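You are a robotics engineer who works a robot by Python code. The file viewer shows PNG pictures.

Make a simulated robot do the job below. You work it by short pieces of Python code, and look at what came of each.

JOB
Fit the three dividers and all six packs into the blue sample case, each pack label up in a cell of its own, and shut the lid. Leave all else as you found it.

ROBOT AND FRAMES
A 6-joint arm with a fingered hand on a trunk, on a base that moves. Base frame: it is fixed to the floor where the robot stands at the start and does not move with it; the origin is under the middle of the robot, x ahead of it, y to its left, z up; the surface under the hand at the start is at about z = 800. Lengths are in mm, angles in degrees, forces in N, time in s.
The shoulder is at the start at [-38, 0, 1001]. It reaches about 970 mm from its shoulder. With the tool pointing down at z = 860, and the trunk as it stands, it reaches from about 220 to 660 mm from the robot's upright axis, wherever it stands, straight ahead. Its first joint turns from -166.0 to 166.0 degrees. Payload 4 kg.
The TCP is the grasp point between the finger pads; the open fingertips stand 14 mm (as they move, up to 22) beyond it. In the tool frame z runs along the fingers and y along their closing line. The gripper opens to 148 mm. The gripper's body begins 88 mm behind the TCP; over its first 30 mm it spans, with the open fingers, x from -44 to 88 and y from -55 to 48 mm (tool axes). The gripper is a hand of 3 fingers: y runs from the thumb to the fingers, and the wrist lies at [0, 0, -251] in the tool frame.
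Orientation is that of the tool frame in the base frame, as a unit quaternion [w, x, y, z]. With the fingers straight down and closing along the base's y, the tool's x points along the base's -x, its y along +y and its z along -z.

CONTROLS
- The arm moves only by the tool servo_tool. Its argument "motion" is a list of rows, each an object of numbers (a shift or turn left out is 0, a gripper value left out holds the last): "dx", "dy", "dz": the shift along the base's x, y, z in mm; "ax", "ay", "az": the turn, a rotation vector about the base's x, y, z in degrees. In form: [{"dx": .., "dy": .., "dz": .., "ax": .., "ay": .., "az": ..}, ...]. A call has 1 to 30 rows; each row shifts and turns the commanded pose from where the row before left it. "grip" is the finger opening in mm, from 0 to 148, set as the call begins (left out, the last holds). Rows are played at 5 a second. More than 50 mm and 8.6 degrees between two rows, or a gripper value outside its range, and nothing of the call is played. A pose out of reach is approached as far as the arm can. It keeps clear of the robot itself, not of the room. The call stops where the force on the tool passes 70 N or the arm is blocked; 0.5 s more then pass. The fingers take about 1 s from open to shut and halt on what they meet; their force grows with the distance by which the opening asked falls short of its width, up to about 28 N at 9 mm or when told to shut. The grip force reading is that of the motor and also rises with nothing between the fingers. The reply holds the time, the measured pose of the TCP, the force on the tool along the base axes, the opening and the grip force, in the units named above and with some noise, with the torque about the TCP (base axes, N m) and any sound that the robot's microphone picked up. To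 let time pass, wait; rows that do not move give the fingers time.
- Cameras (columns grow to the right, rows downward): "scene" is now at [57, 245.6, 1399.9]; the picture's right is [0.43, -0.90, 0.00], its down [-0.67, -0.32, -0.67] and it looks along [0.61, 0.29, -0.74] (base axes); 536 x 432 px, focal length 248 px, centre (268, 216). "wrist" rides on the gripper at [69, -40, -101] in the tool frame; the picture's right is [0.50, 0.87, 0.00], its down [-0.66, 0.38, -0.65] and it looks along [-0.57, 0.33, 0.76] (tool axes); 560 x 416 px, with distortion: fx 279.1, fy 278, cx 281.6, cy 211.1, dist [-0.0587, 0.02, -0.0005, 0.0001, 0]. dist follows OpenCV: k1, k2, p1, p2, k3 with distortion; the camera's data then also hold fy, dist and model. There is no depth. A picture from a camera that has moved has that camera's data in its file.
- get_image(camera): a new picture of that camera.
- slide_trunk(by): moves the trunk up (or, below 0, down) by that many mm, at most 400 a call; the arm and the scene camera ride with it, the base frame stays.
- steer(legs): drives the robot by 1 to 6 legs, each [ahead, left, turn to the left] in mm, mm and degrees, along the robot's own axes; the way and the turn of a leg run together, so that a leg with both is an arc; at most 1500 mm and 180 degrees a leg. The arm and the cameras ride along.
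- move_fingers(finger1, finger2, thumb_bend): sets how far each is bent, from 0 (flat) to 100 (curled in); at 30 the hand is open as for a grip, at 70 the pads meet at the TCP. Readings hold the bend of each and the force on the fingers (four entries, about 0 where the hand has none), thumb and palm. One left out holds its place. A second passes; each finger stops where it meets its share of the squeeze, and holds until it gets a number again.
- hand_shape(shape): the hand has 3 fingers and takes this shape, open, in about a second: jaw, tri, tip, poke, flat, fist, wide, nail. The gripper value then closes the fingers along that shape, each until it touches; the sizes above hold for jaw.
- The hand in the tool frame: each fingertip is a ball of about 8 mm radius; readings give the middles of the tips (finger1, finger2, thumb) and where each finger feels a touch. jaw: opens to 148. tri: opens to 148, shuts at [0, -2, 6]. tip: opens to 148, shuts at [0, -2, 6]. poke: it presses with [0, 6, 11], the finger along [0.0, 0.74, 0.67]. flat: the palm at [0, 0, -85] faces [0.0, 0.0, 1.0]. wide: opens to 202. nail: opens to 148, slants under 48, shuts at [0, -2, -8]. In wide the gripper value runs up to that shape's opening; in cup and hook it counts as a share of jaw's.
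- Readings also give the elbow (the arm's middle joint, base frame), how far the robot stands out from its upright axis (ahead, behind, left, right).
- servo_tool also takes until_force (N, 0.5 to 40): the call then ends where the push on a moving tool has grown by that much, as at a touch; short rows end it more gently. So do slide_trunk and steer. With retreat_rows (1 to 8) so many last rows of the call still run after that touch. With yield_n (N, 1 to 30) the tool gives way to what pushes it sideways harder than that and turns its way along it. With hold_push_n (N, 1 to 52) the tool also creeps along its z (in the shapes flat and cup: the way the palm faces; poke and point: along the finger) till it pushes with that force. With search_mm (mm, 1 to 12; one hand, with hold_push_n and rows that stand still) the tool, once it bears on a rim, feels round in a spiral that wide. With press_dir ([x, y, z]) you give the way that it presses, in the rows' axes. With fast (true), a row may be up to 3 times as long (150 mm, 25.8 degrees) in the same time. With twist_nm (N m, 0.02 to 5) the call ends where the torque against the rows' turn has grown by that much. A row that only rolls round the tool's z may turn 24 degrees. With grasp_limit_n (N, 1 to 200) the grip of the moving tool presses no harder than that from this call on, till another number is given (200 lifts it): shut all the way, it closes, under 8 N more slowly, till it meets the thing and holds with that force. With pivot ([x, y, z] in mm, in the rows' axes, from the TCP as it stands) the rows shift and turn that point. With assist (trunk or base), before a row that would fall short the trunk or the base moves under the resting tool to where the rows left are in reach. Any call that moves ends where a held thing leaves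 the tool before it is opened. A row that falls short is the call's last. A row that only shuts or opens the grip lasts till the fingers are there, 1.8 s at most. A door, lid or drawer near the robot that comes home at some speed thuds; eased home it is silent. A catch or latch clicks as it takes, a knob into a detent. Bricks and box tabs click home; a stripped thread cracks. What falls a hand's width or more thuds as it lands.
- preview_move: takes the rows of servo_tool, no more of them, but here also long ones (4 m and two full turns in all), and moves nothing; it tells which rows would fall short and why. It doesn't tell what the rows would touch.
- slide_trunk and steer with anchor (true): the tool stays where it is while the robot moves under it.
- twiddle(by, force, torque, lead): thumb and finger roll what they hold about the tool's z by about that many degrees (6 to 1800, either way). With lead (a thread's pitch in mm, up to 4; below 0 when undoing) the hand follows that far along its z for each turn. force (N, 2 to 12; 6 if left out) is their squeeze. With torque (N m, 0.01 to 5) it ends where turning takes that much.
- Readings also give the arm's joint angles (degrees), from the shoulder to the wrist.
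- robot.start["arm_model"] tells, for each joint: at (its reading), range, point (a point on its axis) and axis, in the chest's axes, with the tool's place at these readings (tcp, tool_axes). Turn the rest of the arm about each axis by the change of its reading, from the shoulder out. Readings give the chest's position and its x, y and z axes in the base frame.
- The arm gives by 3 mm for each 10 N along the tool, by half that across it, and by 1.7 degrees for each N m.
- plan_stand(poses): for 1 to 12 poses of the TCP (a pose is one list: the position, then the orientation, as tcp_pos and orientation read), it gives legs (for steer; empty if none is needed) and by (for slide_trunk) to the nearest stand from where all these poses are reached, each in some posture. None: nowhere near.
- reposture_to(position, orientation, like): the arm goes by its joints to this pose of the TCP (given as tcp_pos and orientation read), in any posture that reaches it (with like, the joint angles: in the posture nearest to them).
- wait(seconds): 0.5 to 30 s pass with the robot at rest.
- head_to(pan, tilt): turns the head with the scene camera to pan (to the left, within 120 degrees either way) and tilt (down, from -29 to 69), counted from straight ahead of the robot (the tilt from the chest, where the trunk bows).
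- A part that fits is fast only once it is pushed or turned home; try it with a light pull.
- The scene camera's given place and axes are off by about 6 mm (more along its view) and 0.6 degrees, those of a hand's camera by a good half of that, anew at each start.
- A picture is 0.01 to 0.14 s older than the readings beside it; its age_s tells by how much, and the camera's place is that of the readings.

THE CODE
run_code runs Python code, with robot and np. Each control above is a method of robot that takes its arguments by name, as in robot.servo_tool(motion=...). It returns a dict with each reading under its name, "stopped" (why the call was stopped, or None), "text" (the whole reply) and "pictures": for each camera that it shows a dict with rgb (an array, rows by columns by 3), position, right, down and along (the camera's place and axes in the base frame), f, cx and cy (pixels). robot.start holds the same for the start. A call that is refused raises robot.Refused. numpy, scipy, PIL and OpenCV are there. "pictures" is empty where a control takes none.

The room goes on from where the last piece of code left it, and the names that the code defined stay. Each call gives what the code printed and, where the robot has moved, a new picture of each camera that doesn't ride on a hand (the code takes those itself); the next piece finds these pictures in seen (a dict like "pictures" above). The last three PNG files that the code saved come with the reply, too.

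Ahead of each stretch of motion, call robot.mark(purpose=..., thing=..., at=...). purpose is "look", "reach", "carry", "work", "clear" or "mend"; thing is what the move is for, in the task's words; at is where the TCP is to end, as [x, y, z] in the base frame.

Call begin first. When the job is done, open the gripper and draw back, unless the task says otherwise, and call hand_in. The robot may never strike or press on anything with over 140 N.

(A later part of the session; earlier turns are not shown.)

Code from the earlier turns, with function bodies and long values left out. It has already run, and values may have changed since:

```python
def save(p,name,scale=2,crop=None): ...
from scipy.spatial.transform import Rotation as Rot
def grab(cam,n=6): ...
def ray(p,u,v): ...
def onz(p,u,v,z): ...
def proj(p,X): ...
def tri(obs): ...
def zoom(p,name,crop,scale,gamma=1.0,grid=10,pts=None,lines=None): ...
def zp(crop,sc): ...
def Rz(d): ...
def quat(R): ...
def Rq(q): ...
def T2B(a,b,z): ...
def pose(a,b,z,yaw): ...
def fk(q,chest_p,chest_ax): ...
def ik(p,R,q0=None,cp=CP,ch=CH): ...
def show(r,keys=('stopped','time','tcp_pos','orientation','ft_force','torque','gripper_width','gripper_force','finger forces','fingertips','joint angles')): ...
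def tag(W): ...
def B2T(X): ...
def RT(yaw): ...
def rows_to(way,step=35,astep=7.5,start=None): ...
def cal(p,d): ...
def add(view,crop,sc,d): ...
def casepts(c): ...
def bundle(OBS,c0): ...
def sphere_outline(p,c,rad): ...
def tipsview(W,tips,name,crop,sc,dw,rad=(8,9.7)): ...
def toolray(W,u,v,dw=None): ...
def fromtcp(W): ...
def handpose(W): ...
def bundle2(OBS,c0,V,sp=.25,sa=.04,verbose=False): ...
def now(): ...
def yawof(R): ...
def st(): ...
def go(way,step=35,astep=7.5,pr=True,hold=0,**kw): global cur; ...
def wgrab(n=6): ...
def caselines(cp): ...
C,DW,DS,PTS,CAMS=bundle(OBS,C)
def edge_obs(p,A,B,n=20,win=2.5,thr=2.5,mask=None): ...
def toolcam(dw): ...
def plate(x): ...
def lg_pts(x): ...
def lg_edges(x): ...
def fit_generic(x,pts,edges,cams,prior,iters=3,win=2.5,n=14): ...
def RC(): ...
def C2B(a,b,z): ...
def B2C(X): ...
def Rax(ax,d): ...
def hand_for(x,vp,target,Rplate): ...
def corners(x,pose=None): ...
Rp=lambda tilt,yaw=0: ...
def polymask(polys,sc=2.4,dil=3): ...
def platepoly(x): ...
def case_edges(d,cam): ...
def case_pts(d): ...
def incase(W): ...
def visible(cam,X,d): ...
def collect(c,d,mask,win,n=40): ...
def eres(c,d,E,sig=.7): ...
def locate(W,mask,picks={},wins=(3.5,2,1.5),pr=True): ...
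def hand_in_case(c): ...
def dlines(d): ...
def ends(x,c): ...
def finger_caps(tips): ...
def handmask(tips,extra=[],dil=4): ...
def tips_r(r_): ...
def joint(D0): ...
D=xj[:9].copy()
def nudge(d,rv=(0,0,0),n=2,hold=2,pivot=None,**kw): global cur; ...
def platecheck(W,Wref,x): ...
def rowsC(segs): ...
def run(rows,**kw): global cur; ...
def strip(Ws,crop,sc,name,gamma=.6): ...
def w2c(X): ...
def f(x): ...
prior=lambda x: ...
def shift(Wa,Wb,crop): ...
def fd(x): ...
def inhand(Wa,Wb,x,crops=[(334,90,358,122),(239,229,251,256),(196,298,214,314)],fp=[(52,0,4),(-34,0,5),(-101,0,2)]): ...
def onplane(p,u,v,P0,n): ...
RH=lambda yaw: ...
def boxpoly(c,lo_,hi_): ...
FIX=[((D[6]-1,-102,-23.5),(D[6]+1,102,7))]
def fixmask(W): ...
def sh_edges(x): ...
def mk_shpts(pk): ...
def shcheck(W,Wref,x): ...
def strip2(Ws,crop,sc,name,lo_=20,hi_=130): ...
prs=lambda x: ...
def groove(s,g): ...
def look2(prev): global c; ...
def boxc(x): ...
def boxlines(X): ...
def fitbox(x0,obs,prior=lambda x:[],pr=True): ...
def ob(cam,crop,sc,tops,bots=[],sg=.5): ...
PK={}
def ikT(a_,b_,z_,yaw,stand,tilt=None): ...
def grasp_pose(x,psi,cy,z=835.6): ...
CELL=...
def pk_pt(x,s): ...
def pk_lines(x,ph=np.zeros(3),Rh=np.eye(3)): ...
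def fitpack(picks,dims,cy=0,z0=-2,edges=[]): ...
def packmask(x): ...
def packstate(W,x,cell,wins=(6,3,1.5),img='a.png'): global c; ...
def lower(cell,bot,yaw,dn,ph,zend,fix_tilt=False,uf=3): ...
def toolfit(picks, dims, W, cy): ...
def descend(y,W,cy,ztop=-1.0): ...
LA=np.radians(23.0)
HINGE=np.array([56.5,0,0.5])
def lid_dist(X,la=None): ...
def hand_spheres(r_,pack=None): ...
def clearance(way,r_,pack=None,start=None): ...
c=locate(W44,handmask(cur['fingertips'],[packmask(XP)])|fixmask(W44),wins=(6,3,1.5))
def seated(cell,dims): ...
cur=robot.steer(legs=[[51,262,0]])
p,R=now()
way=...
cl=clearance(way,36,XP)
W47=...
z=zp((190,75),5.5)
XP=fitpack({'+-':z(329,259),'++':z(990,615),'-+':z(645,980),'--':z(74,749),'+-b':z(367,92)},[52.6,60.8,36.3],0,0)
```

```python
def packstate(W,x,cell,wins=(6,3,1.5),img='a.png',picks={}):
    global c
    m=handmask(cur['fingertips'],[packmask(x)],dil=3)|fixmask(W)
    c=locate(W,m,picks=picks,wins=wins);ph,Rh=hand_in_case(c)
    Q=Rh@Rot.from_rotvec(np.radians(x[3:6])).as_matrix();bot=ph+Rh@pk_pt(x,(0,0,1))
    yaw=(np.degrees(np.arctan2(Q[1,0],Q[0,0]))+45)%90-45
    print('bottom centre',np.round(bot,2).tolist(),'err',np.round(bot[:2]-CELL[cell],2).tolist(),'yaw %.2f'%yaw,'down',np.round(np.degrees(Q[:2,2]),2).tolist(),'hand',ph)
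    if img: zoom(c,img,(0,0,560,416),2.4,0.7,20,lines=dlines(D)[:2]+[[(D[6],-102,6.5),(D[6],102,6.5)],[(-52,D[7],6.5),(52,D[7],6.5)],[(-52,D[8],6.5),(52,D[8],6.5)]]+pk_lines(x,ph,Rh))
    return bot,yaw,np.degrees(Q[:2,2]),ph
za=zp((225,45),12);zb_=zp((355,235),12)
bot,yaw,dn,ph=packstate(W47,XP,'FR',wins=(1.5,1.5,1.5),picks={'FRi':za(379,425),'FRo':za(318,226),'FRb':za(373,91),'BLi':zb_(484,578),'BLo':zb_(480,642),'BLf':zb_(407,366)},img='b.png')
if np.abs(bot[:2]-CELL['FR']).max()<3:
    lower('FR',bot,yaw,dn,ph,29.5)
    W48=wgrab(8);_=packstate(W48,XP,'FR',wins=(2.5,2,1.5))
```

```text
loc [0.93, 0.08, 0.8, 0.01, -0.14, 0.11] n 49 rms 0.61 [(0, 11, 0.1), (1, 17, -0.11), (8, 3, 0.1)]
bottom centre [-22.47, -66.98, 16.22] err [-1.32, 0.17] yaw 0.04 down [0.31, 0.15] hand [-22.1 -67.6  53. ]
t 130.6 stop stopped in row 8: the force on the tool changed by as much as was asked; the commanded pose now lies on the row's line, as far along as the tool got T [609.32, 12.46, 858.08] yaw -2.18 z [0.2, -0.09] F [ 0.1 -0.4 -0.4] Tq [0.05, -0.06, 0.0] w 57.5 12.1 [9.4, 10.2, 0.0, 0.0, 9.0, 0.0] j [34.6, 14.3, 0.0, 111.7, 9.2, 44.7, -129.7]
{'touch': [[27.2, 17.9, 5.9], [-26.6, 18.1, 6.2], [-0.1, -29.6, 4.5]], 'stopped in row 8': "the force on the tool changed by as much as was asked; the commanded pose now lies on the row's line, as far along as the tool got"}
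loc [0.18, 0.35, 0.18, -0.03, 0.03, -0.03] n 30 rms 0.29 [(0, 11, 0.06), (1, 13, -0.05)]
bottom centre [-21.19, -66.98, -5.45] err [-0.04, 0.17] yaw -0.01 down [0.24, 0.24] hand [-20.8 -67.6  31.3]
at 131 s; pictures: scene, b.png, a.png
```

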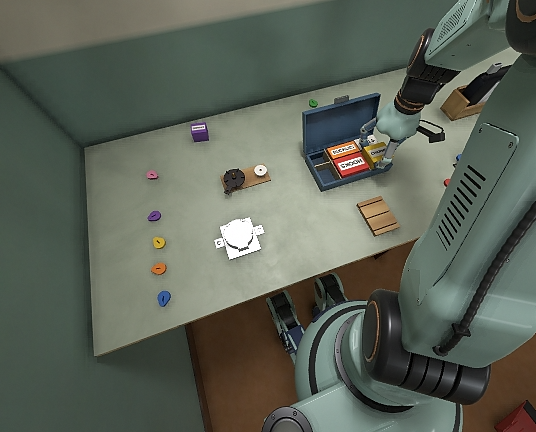

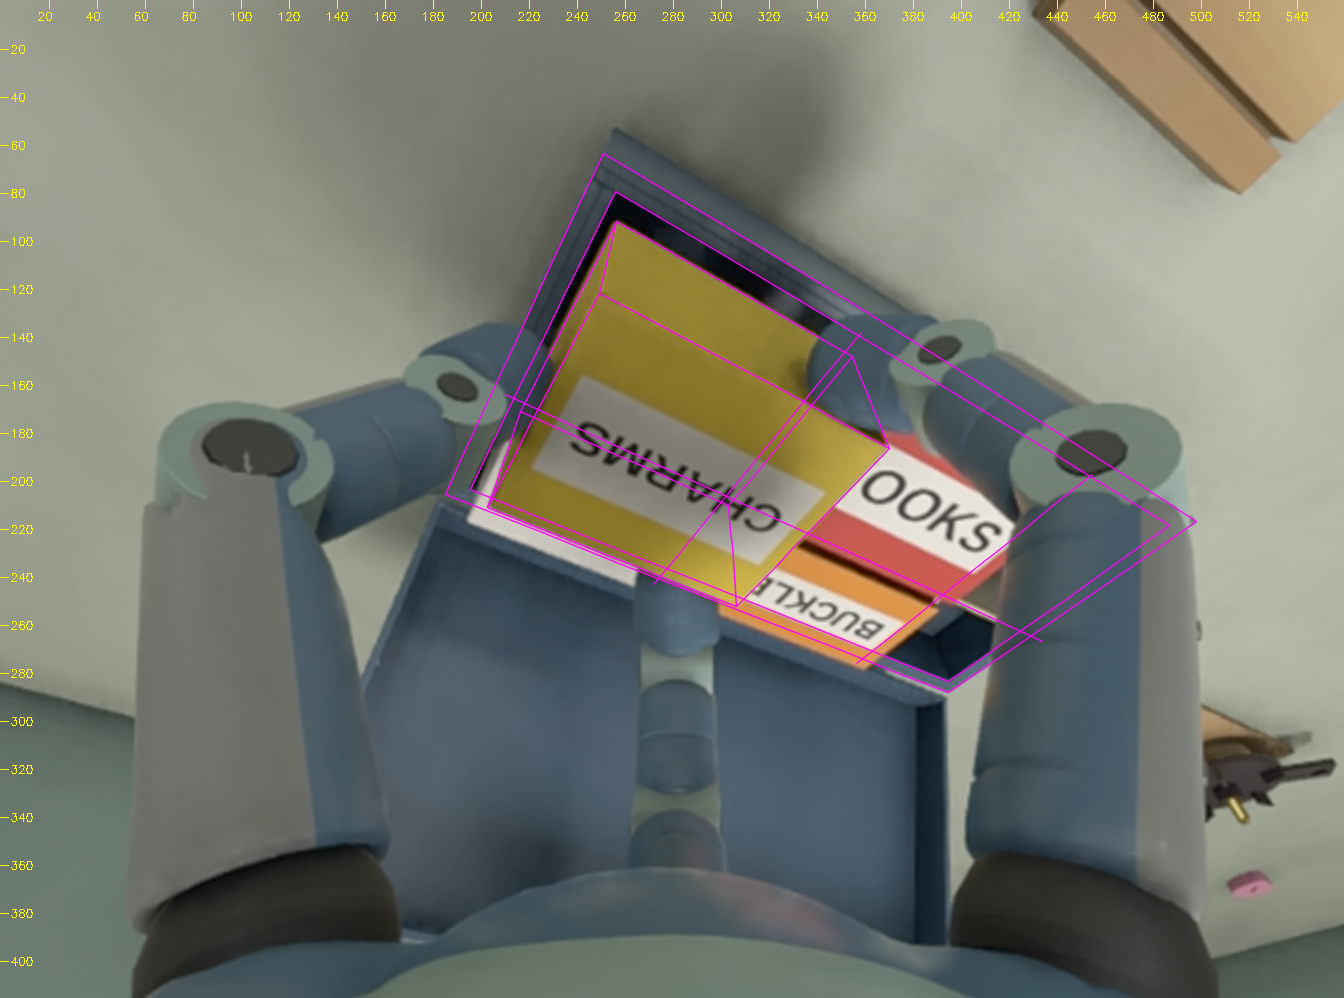

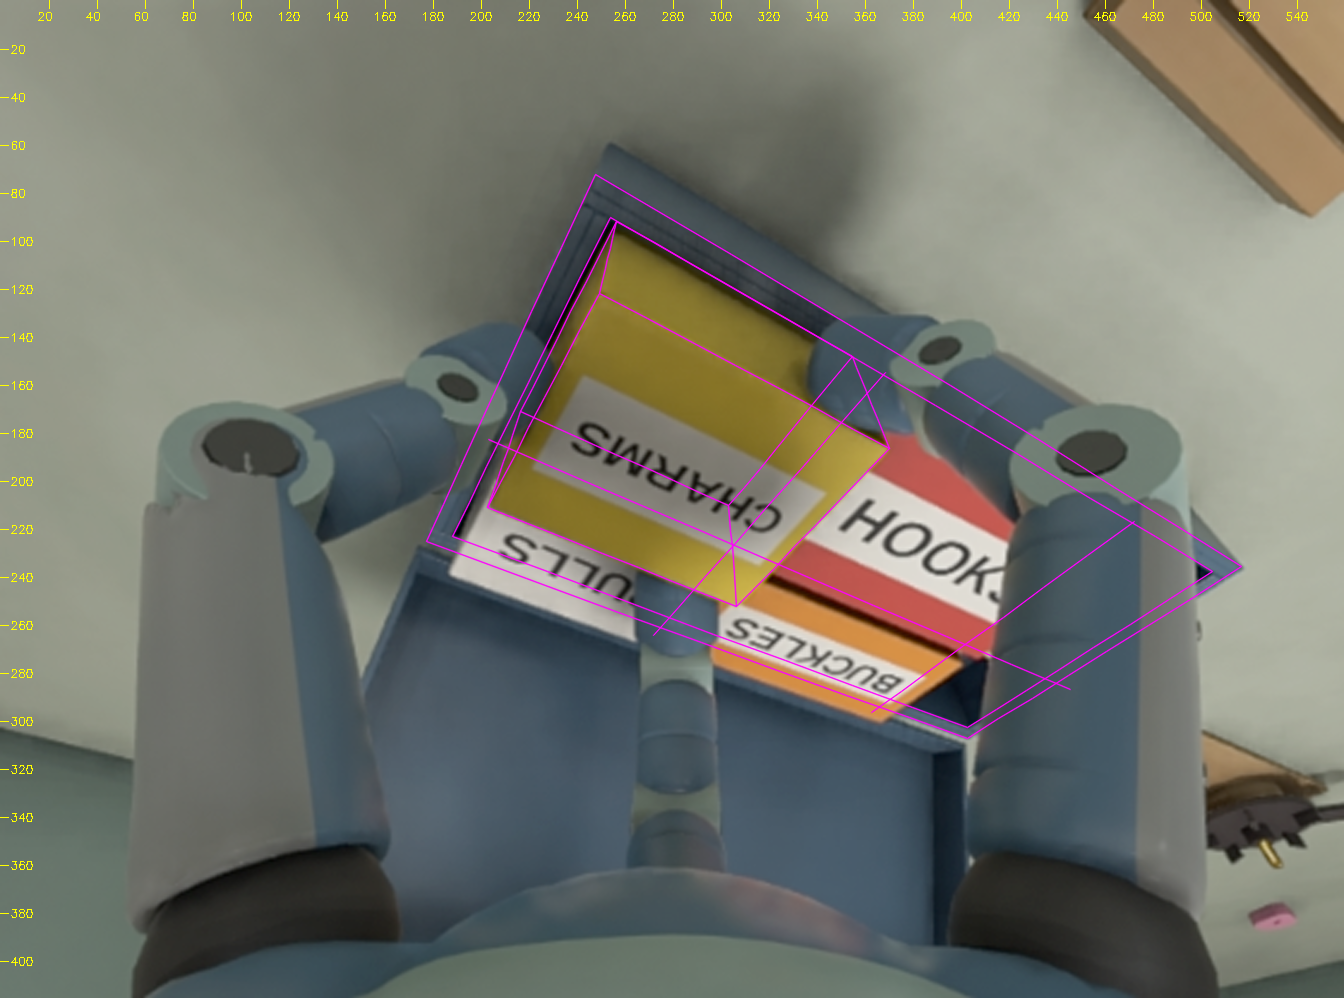

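```python
robot.mark(purpose='clear',thing='the yellow pack',at=C2B(-23,-55,890).tolist())
run(rowsC([([0,0,.7],[0,0,0],1),([0,0,0],[0,0,0],1)]),grip=70)
Wr=wgrab(6);c=locate(Wr,handmask(cur['fingertips'],[packmask(XP)])|fixmask(Wr),wins=(2.5,2,1.5))
zoom(c,'c.png',(100,30,520,330),3,0.7,20,lines=seated('FR',(52.6,60.8))+seated('FM',(52.6,80.8)))
FIX.append(((-48,-99,-23),(6,-36,13)))
p,R=now()
gp=grasp_pose(PK['purple'],PK['purple'][2]-180,4.8,836.6)
robot.mark(purpose='reach',thing='the purple pack',at=gp[0].tolist())
way=[(p+[0,0,14],R,14),(p+T2B(0,25,36),RT(-6),30),(T2B(635,200,897),RT(-45),46),(T2B(720,300,897),RT(-72),46),(gp[0]+T2B(-16,-12,50),RT(-99),46),(gp[0]+[0,0,36],gp[1],14)]
cl=clearance(way,43);print(cl)
if min(cl)>8:
    go(way,astep=8.3,hold=1)
    W49=wgrab(8)
    zoom(cal(W49,DW),'a.png',(0,0,560,416),2.4,0.7,20,lines=boxlines(boxc(PK['purple'])))
    print(cur['fingertips'])
```

```text
t 131.8 stop None T [609.26, 12.45, 858.04] yaw -2.18 z [0.17, -0.1] F [0.7 0.1 0.2] Tq [-0.0, -0.03, 0.01] w 71.2 0.1 [0.0, 0.2, 0.0, 0.0, 0.1, 0.0] j [34.6, 14.3, 0.0, 111.7, 9.2, 44.7, -129.6]
{'touch': [None, [-37.0, 26.9, 15.3], None]}
loc [0.17, 0.37, 0.37, -0.02, 0.03, -0.05] n 36 rms 0.52 [(0, 11, 0.06), (1, 18, 0.05), (8, 1, -0.1)]
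[49.7, 51.5, 28.6, 18.5, 66.5, 218.6]
t 136.1 stop None T [888.39, 438.27, 872.29] yaw -101.22 z [-0.2, -0.06] F [0.3 0.2 0. ] Tq [0.0, 0.01, 0.01] w 69.9 0.1 [0.0, 0.0, 0.1, 0.0, 0.0, 0.1] j [-16.7, 46.8, 0.0, 46.2, -3.3, 76.5, 27.3]
[[37.5, 21.9, 6.4], [-36.4, 20.4, 6.6], [0.0, -43.1, 5.5]]
at 136 s; pictures: scene, c.png, a.png
```

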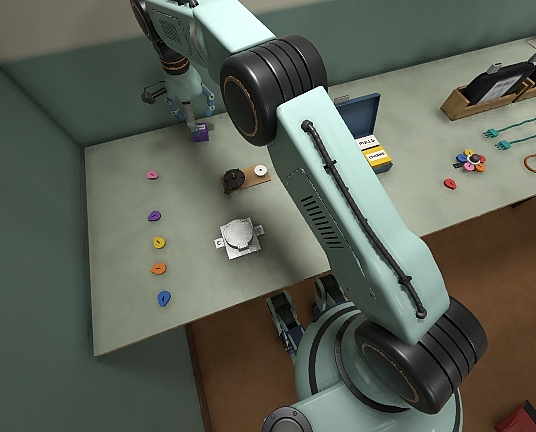

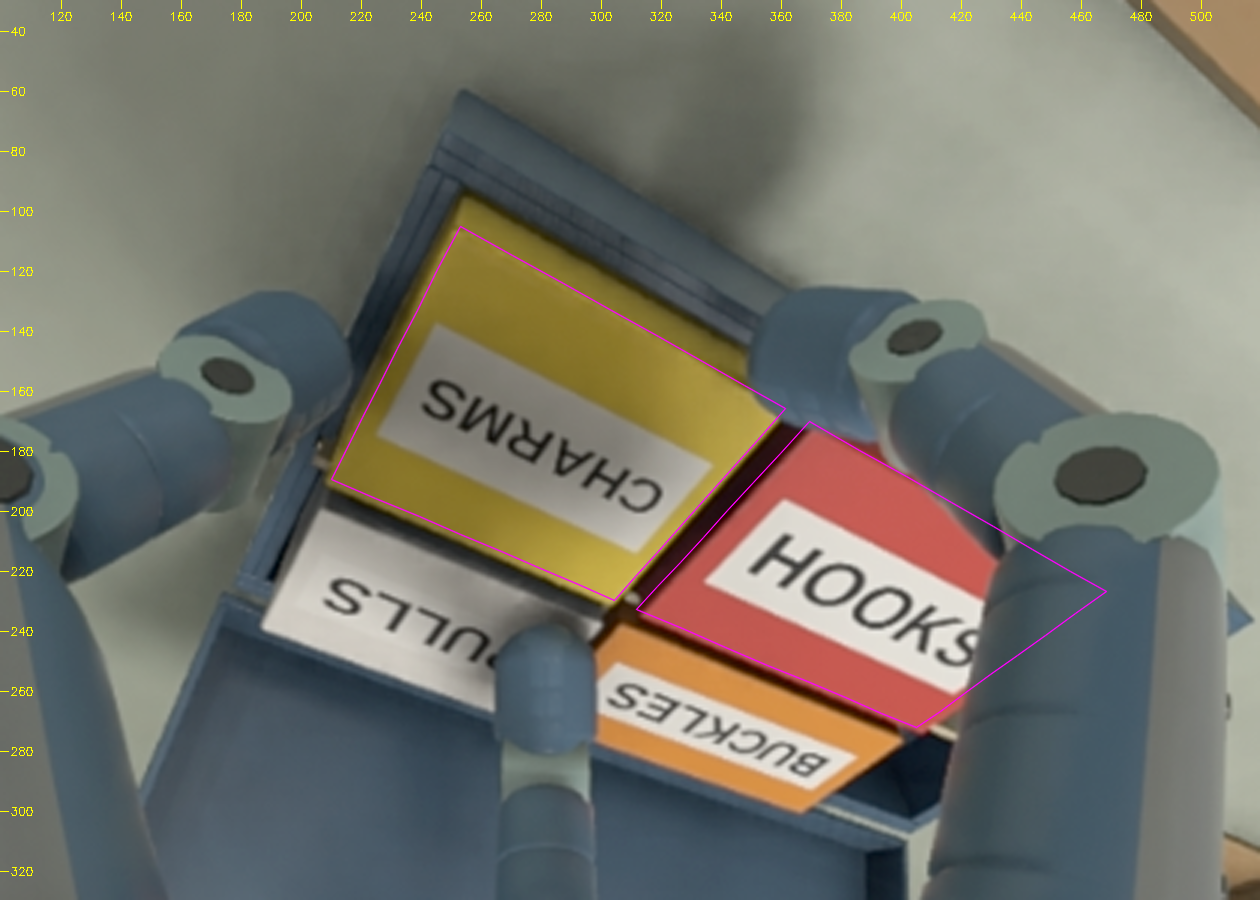

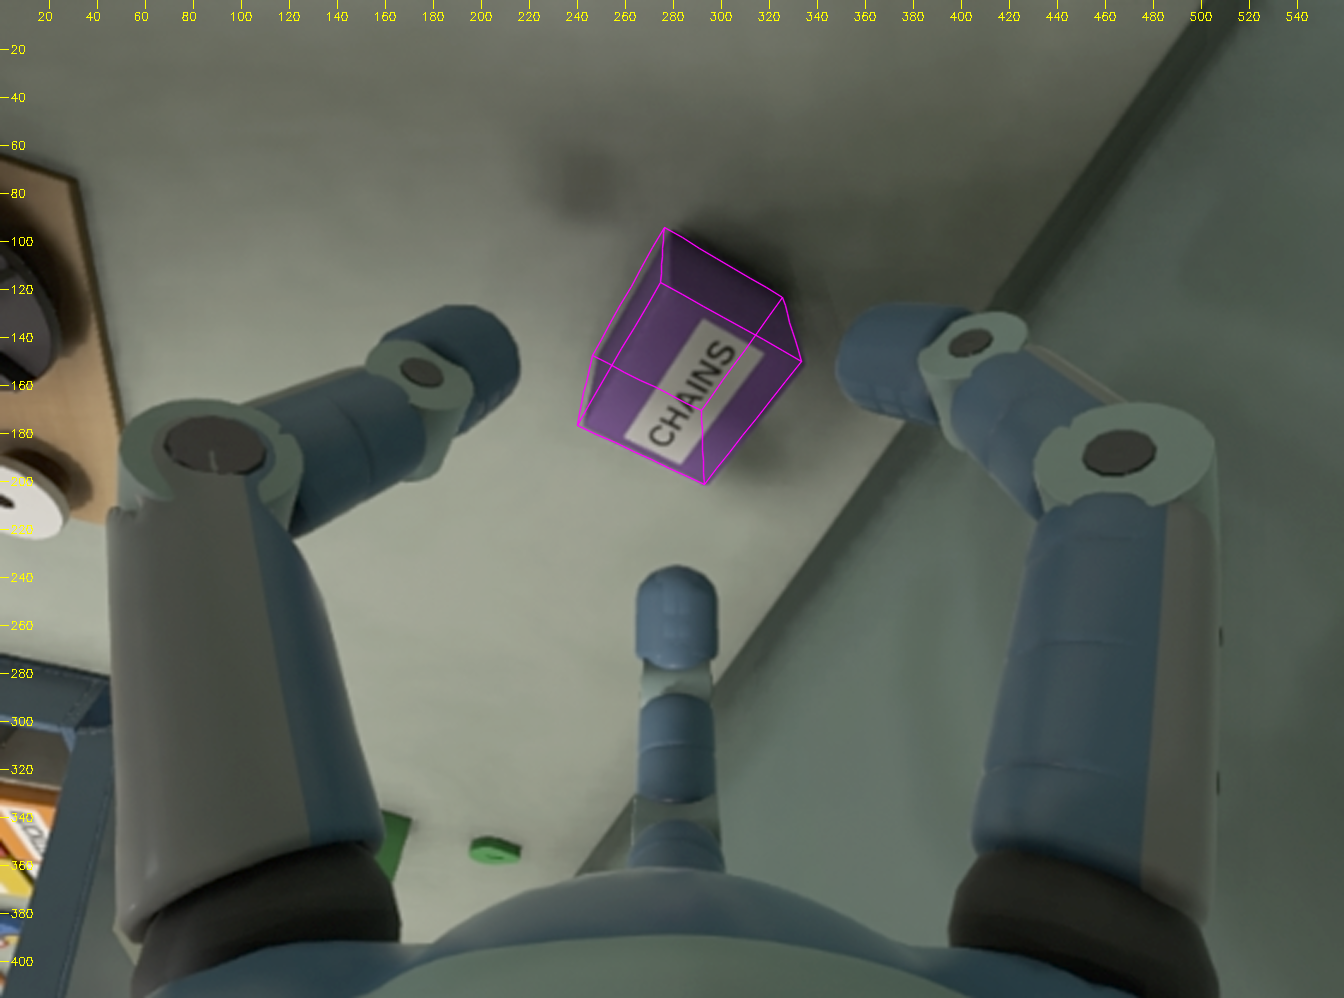

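```python
z=zp((0,0),2.4)
y=toolfit({'+-':z(664,284),'++':z(799,360),'-+':z(708,482),'--':z(582,424),'+-b':z(668,231)},[42.6,37,36.3],W49,4.8)
descend(y,W49,5.0,0.0)
run([{},{}],grip=0,grasp_limit_n=12);print(cur['fingertips'],cur['bend'])
W50=wgrab(8);zoom(W50,'b.png',(200,90,380,260),6,0.6,10)
```

```text
in tool [-2.13, 4.28, 39.27, -0.2] z0 36.7 rms 1.06
t 137.4 stop None T [884.52, 435.06, 832.79] yaw -101.19 z [-0.11, -0.03] F [ 0.2 -0.4 -0.7] Tq [0.03, 0.02, 0.03] w 69.9 0.0 [0.0, 0.1, 0.1, 0.0, 0.0, 0.0] j [-16.3, 47.6, 0.0, 51.3, -3.4, 70.5, 27.2]
t 139.7 stop None T [884.49, 435.14, 832.88] yaw -101.18 z [-0.08, -0.01] F [0.4 0.1 0. ] Tq [0.01, 0.02, -0.01] w 36.0 11.6 [10.0, 9.6, 0.0, 0.0, 8.7, 0.0] j [-16.3, 47.5, 0.0, 51.3, -3.3, 70.4, 27.2]
{'mean force': [-0.08, -0.16, -0.13], 'touch': [[23.0, 14.5, 6.2], [-21.2, 14.0, 5.3], [-0.5, -12.4, 5.2]]}
[[27.7, 15.1, 6.2], [-26.4, 14.1, 4.9], [0.4, -16.5, 4.9]] [57.0, 59.0, 64.0]
at 140 s; pictures: scene, b.png
```

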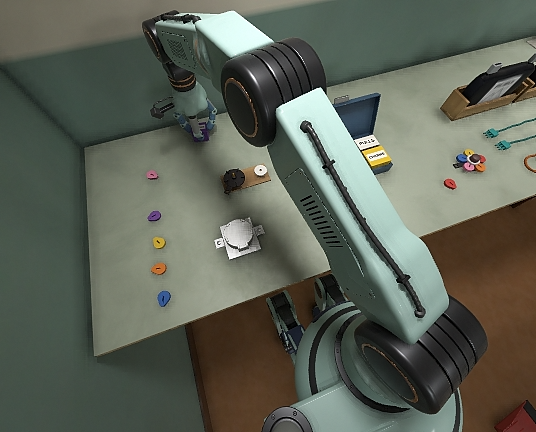

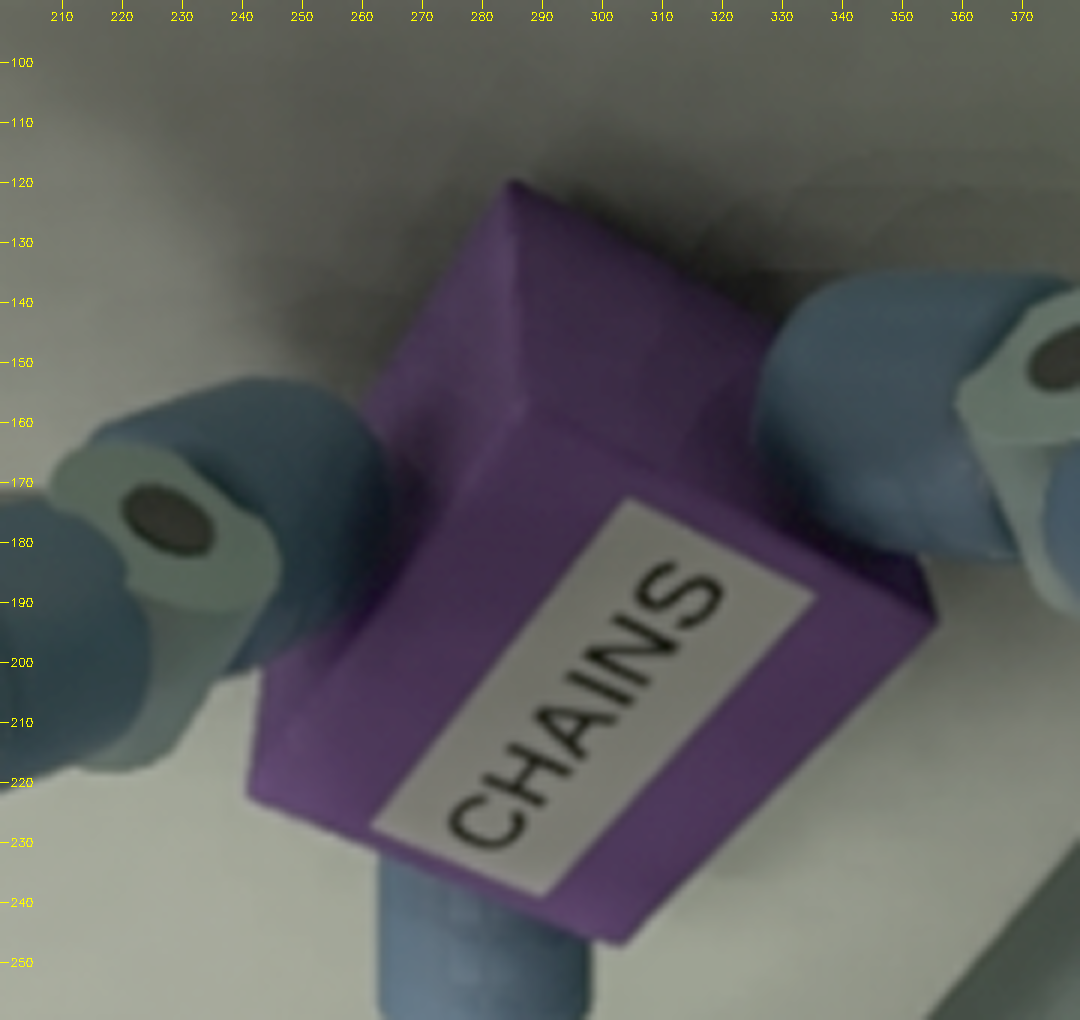

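```python
z=zp((200,90),6)
XP=fitpack({'+-':z(526,402),'++':z(942,624),'-+':z(622,950),'--':z(244,797),'+-b':z(513,175)},[42.6,37,36.3],6,-2)
robot.mark(purpose='carry',thing='the purple pack',at=C2B(22,76,858).tolist())
p,R=now()
way=[(p+T2B(-1,0,16),R,8),(p+T2B(-16,-8,50),R,25),(T2B(705,290,897),RT(-96),46),(C2B(8,112,893),RH(-91),42),(C2B(29.05-XP[1],76.15-XP[0],880),RH(-90+XP[5]),12)]
cl=clearance(way+[(way[-1][0]-[0,0,23],way[-1][1])],33,XP);print(cl)
if min(cl)>5:
    go(way,astep=8.3,hold=2)
    W51=wgrab(10)
    zoom(W51,'b.png',(200,90,380,260),6,0.6,10)
    print(cur['fingertips'])
    bot,yaw,dn,ph=packstate(W51,XP,'BL')
```

```text
pack [1.48, 7.0, -3.71, 1.28, 0.37, 1.31, 42.69, 36.9, 36.4] sd [0.37, 0.27, 0.56, 0.36, 0.37, 0.28] rms 0.42
[234.9, 219.3, 42.7, 21.4, 16.2, 9.7]
t 143.6 stop None T [656.32, 153.73, 880.59] yaw -90.77 z [-0.07, -0.28] F [-0.9  0.3 -0.2] Tq [0.01, 0.0, -0.01] w 35.6 11.9 [11.3, 10.8, 0.0, 0.0, 6.9, 0.1] j [14.5, 8.9, 0.0, 113.4, 3.5, 46.8, -17.0]
{'mean force': [0.15, -0.7, -1.01], 'touch': [[23.7, 16.1, 6.1], [-20.3, 13.8, 5.3], [0.0, -10.7, 4.3]]}
[[27.6, 15.2, 5.9], [-26.4, 14.1, 4.9], [0.4, -16.5, 4.9]]
loc [0.15, -0.43, 0.13, 0.07, -0.07, 0.16] n 68 rms 0.35 [(0, 15, 0.1), (2, 6, 0.06), (4, 6, -0.31), (7, 34, -0.02), (10, 1, 0.01)]
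bottom centre [26.98, 76.79, 20.5] err [-2.07, 0.64] yaw -0.26 down [-1.33, 0.17] hand [20.9 75.1 53.2]
at 144 s; pictures: scene, b.png, a.png
```

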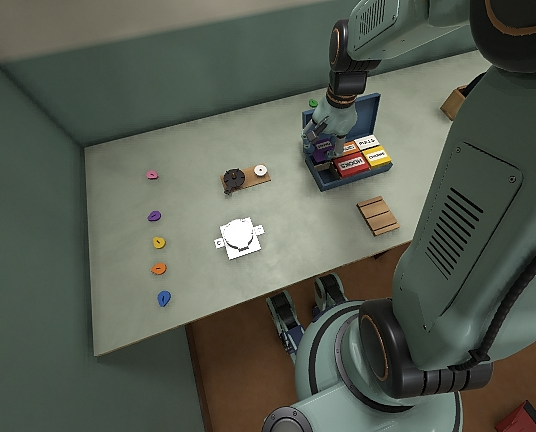

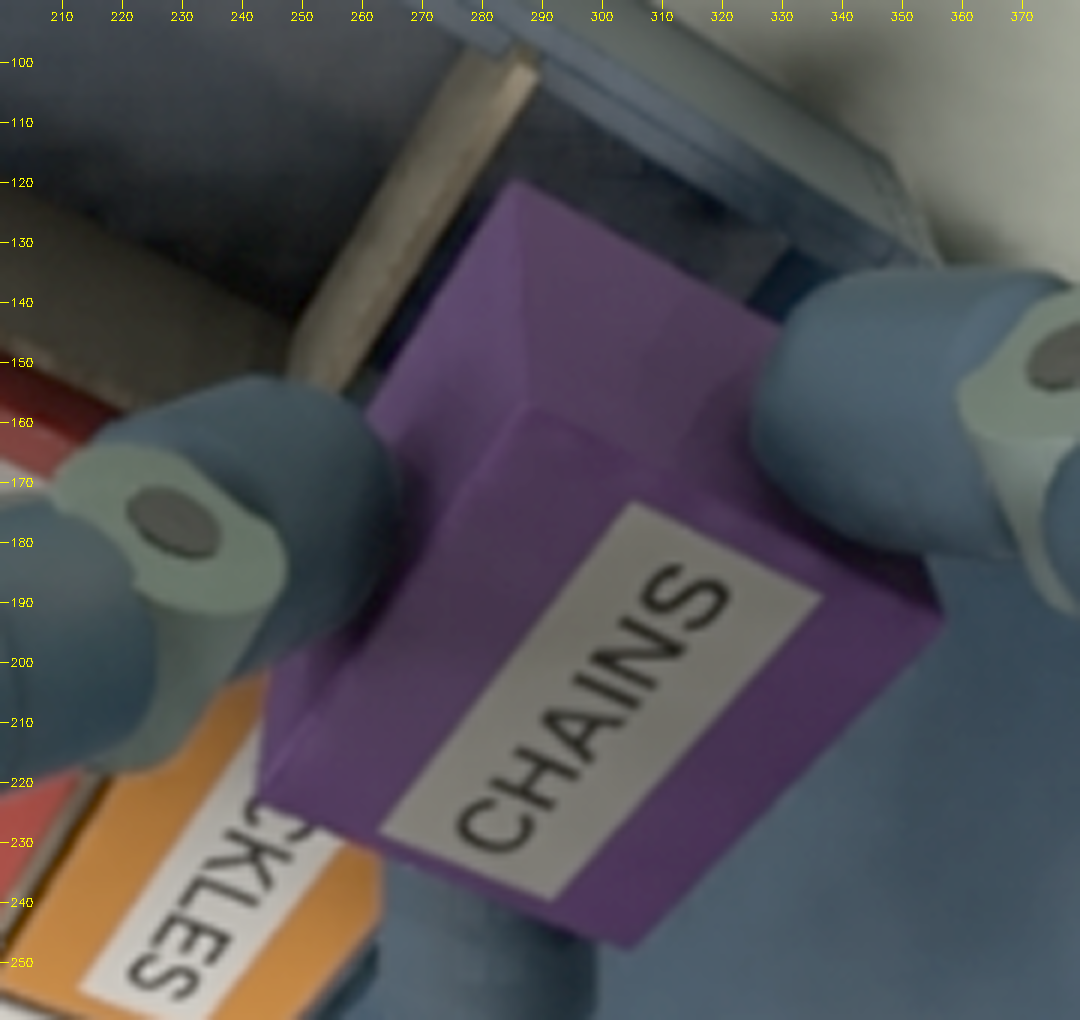

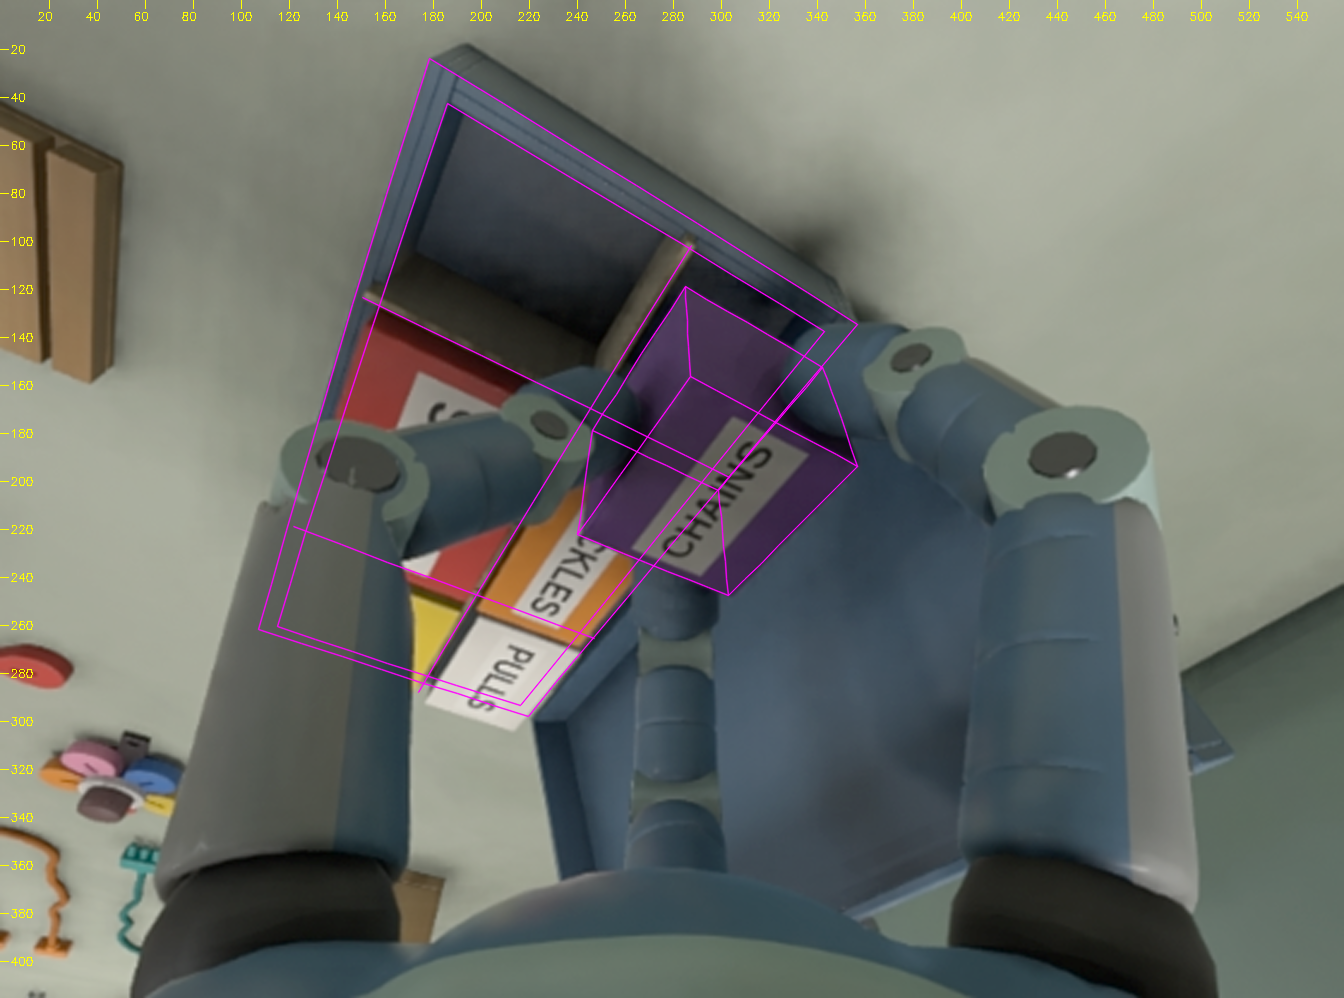

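```python
z=zp((200,90),6)
XP=fitpack({'+-':z(528,404),'++':z(947,622),'-+':z(629,953),'--':z(253,800),'+-b':z(515,176)},[42.6,37,36.3],6,-2)
bot,yaw,dn,ph=packstate(W51,XP,'BL',img=None)
lower('BL',bot+[.3,0,0],yaw,dn,ph,28.5,uf=2.5)
W52=wgrab(8);_=packstate(W52,XP,'BL',wins=(4,2,1.5))
```

```text
pack [1.67, 7.38, -3.83, 1.11, 0.34, 0.66, 42.7, 36.82, 36.47] sd [0.37, 0.27, 0.56, 0.36, 0.37, 0.27] rms 0.60
loc [0.15, -0.44, 0.14, 0.07, -0.07, 0.16] n 67 rms 0.35 [(0, 15, 0.1), (2, 6, 0.06), (4, 6, -0.31), (7, 34, -0.02)]
bottom centre [27.46, 76.95, 20.52] err [-1.59, 0.8] yaw 0.39 down [-1.17, 0.13] hand [20.9 75.1 53.2]
t 145.8 stop stopped in row 8: the force on the tool changed by as much as was asked; the commanded pose now lies on the row's line, as far along as the tool got T [659.74, 152.82, 857.24] yaw -90.82 z [-0.16, -0.37] F [-0.9  0.9 -0.3] Tq [-0.02, -0.0, -0.02] w 35.5 10.0 [10.4, 10.9, 0.1, 0.0, 5.4, 0.0] j [14.3, 11.5, 0.0, 114.0, 3.5, 43.6, -17.0]
{'touch': [[23.1, 15.5, 5.3], [-20.8, 15.0, 6.6], [0.0, -12.5, 5.2]], 'stopped in row 8': "the force on the tool changed by as much as was asked; the commanded pose now lies on the row's line, as far along as the tool got"}
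loc [-0.22, -0.75, -0.35, 0.07, -0.2, 0.17] n 56 rms 0.47 [(0, 9, 0.03), (2, 6, 0.12), (4, 6, -0.08), (7, 29, -0.04)]
bottom centre [29.98, 76.2, -2.67] err [0.93, 0.05] yaw 0.24 down [-1.32, -0.01] hand [23.5 74.4 30. ]
at 146 s; pictures: scene, a.png
```

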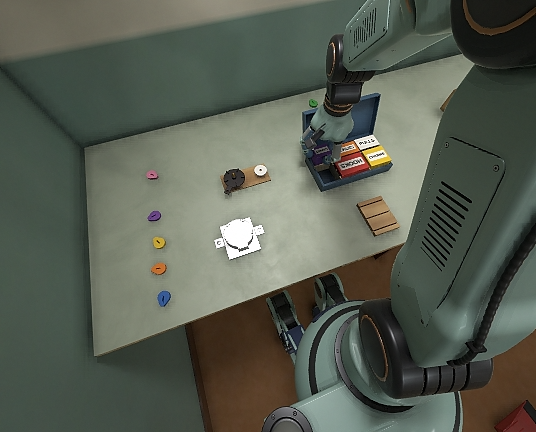

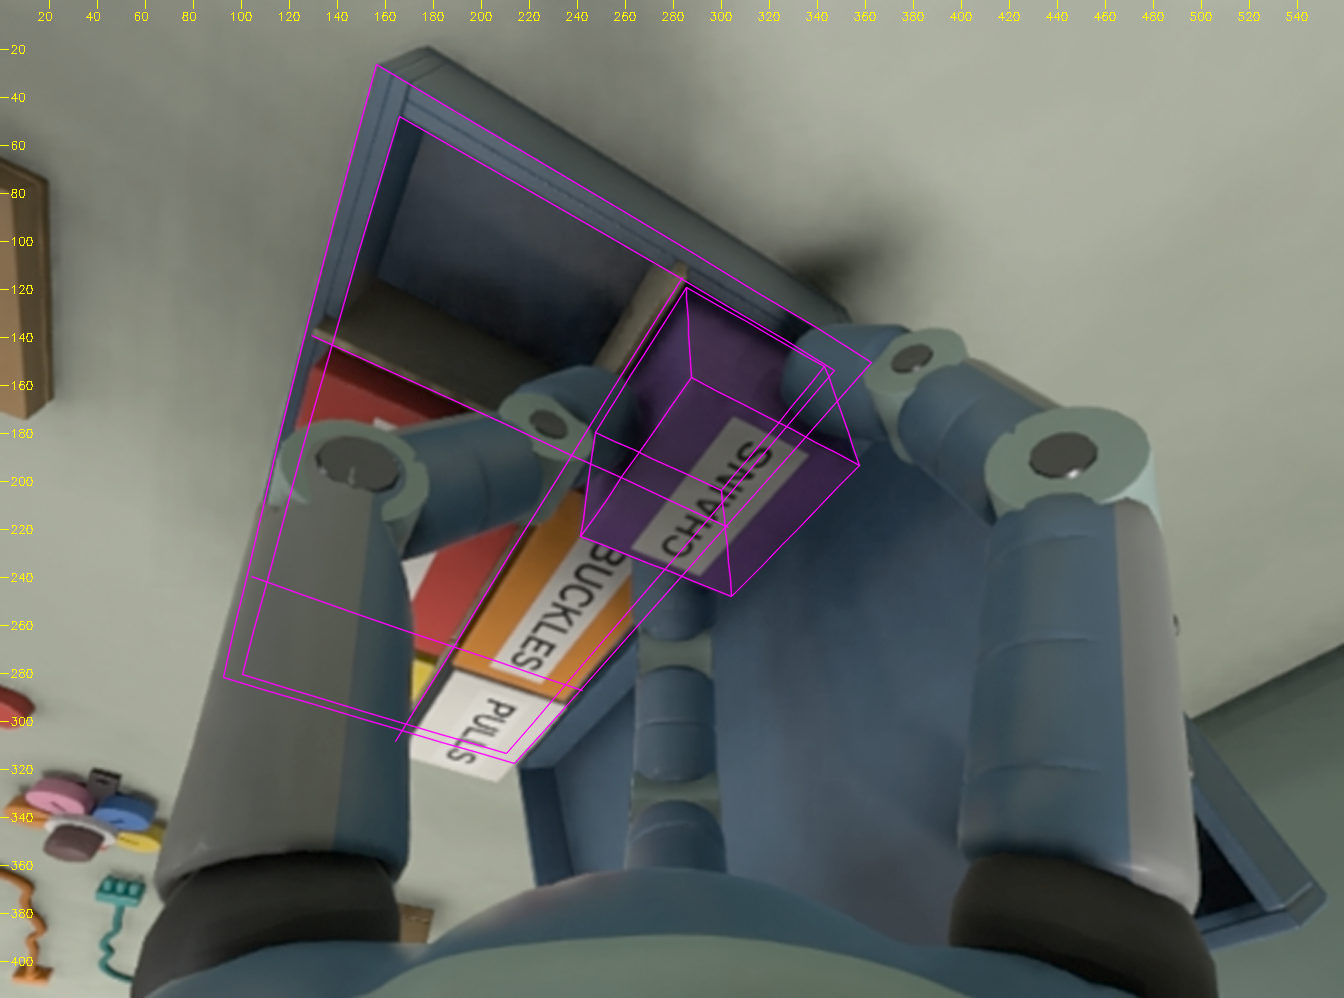

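```python
robot.mark(purpose='clear',thing='the purple pack',at=C2B(10,100,890).tolist())
run(rowsC([([-.5,0,.6],[0,0,0],1),([0,0,0],[0,0,0],1)]),grip=60)
W53=wgrab(8);c=locate(W53,handmask(cur['fingertips'],[packmask(XP)])|fixmask(W53),wins=(3,2,1.5))
def lidlines(la=None,L=113,T=18):
    la=LA if la is None else la
    u=np.array([np.sin(la),0,np.cos(la)]);n=np.array([np.cos(la),0,-np.sin(la)]);b_=np.array([0,1.,0])
    return boxlines(np.array([HINGE+u*l+b_*w+n*t for t in(0,T) for l,w in((0,105),(L,105),(L,-105),(0,-105))]))
zoom(c,'a.png',(0,0,560,416),2.4,0.6,20,lines=seated('BL',(37,42.6))+lidlines())
zoom(incase(W49),'b.png',(0,250,120,416),6,0.6,20,lines=lidlines())
zoom(incase(W47),'c.png',(130,190,430,416),4,0.6,20,lines=lidlines())
```

```text
t 147.1 stop None T [659.36, 153.94, 858.45] yaw -90.76 z [-0.02, -0.38] F [0.2 0.2 0.4] Tq [0.0, 0.01, 0.01] w 59.7 0.1 [0.1, 0.0, 0.1, 0.0, 0.0, 0.1] j [14.3, 11.2, 0.0, 114.2, 3.6, 43.6, -17.0]
loc [-0.3, -0.36, -0.3, 0.05, -0.4, 0.08] n 55 rms 0.51 [(0, 9, -0.05), (2, 6, 0.1), (4, 5, -0.2), (7, 29, -0.07)]
at 147 s; pictures: scene, a.png, b.png, c.png
```

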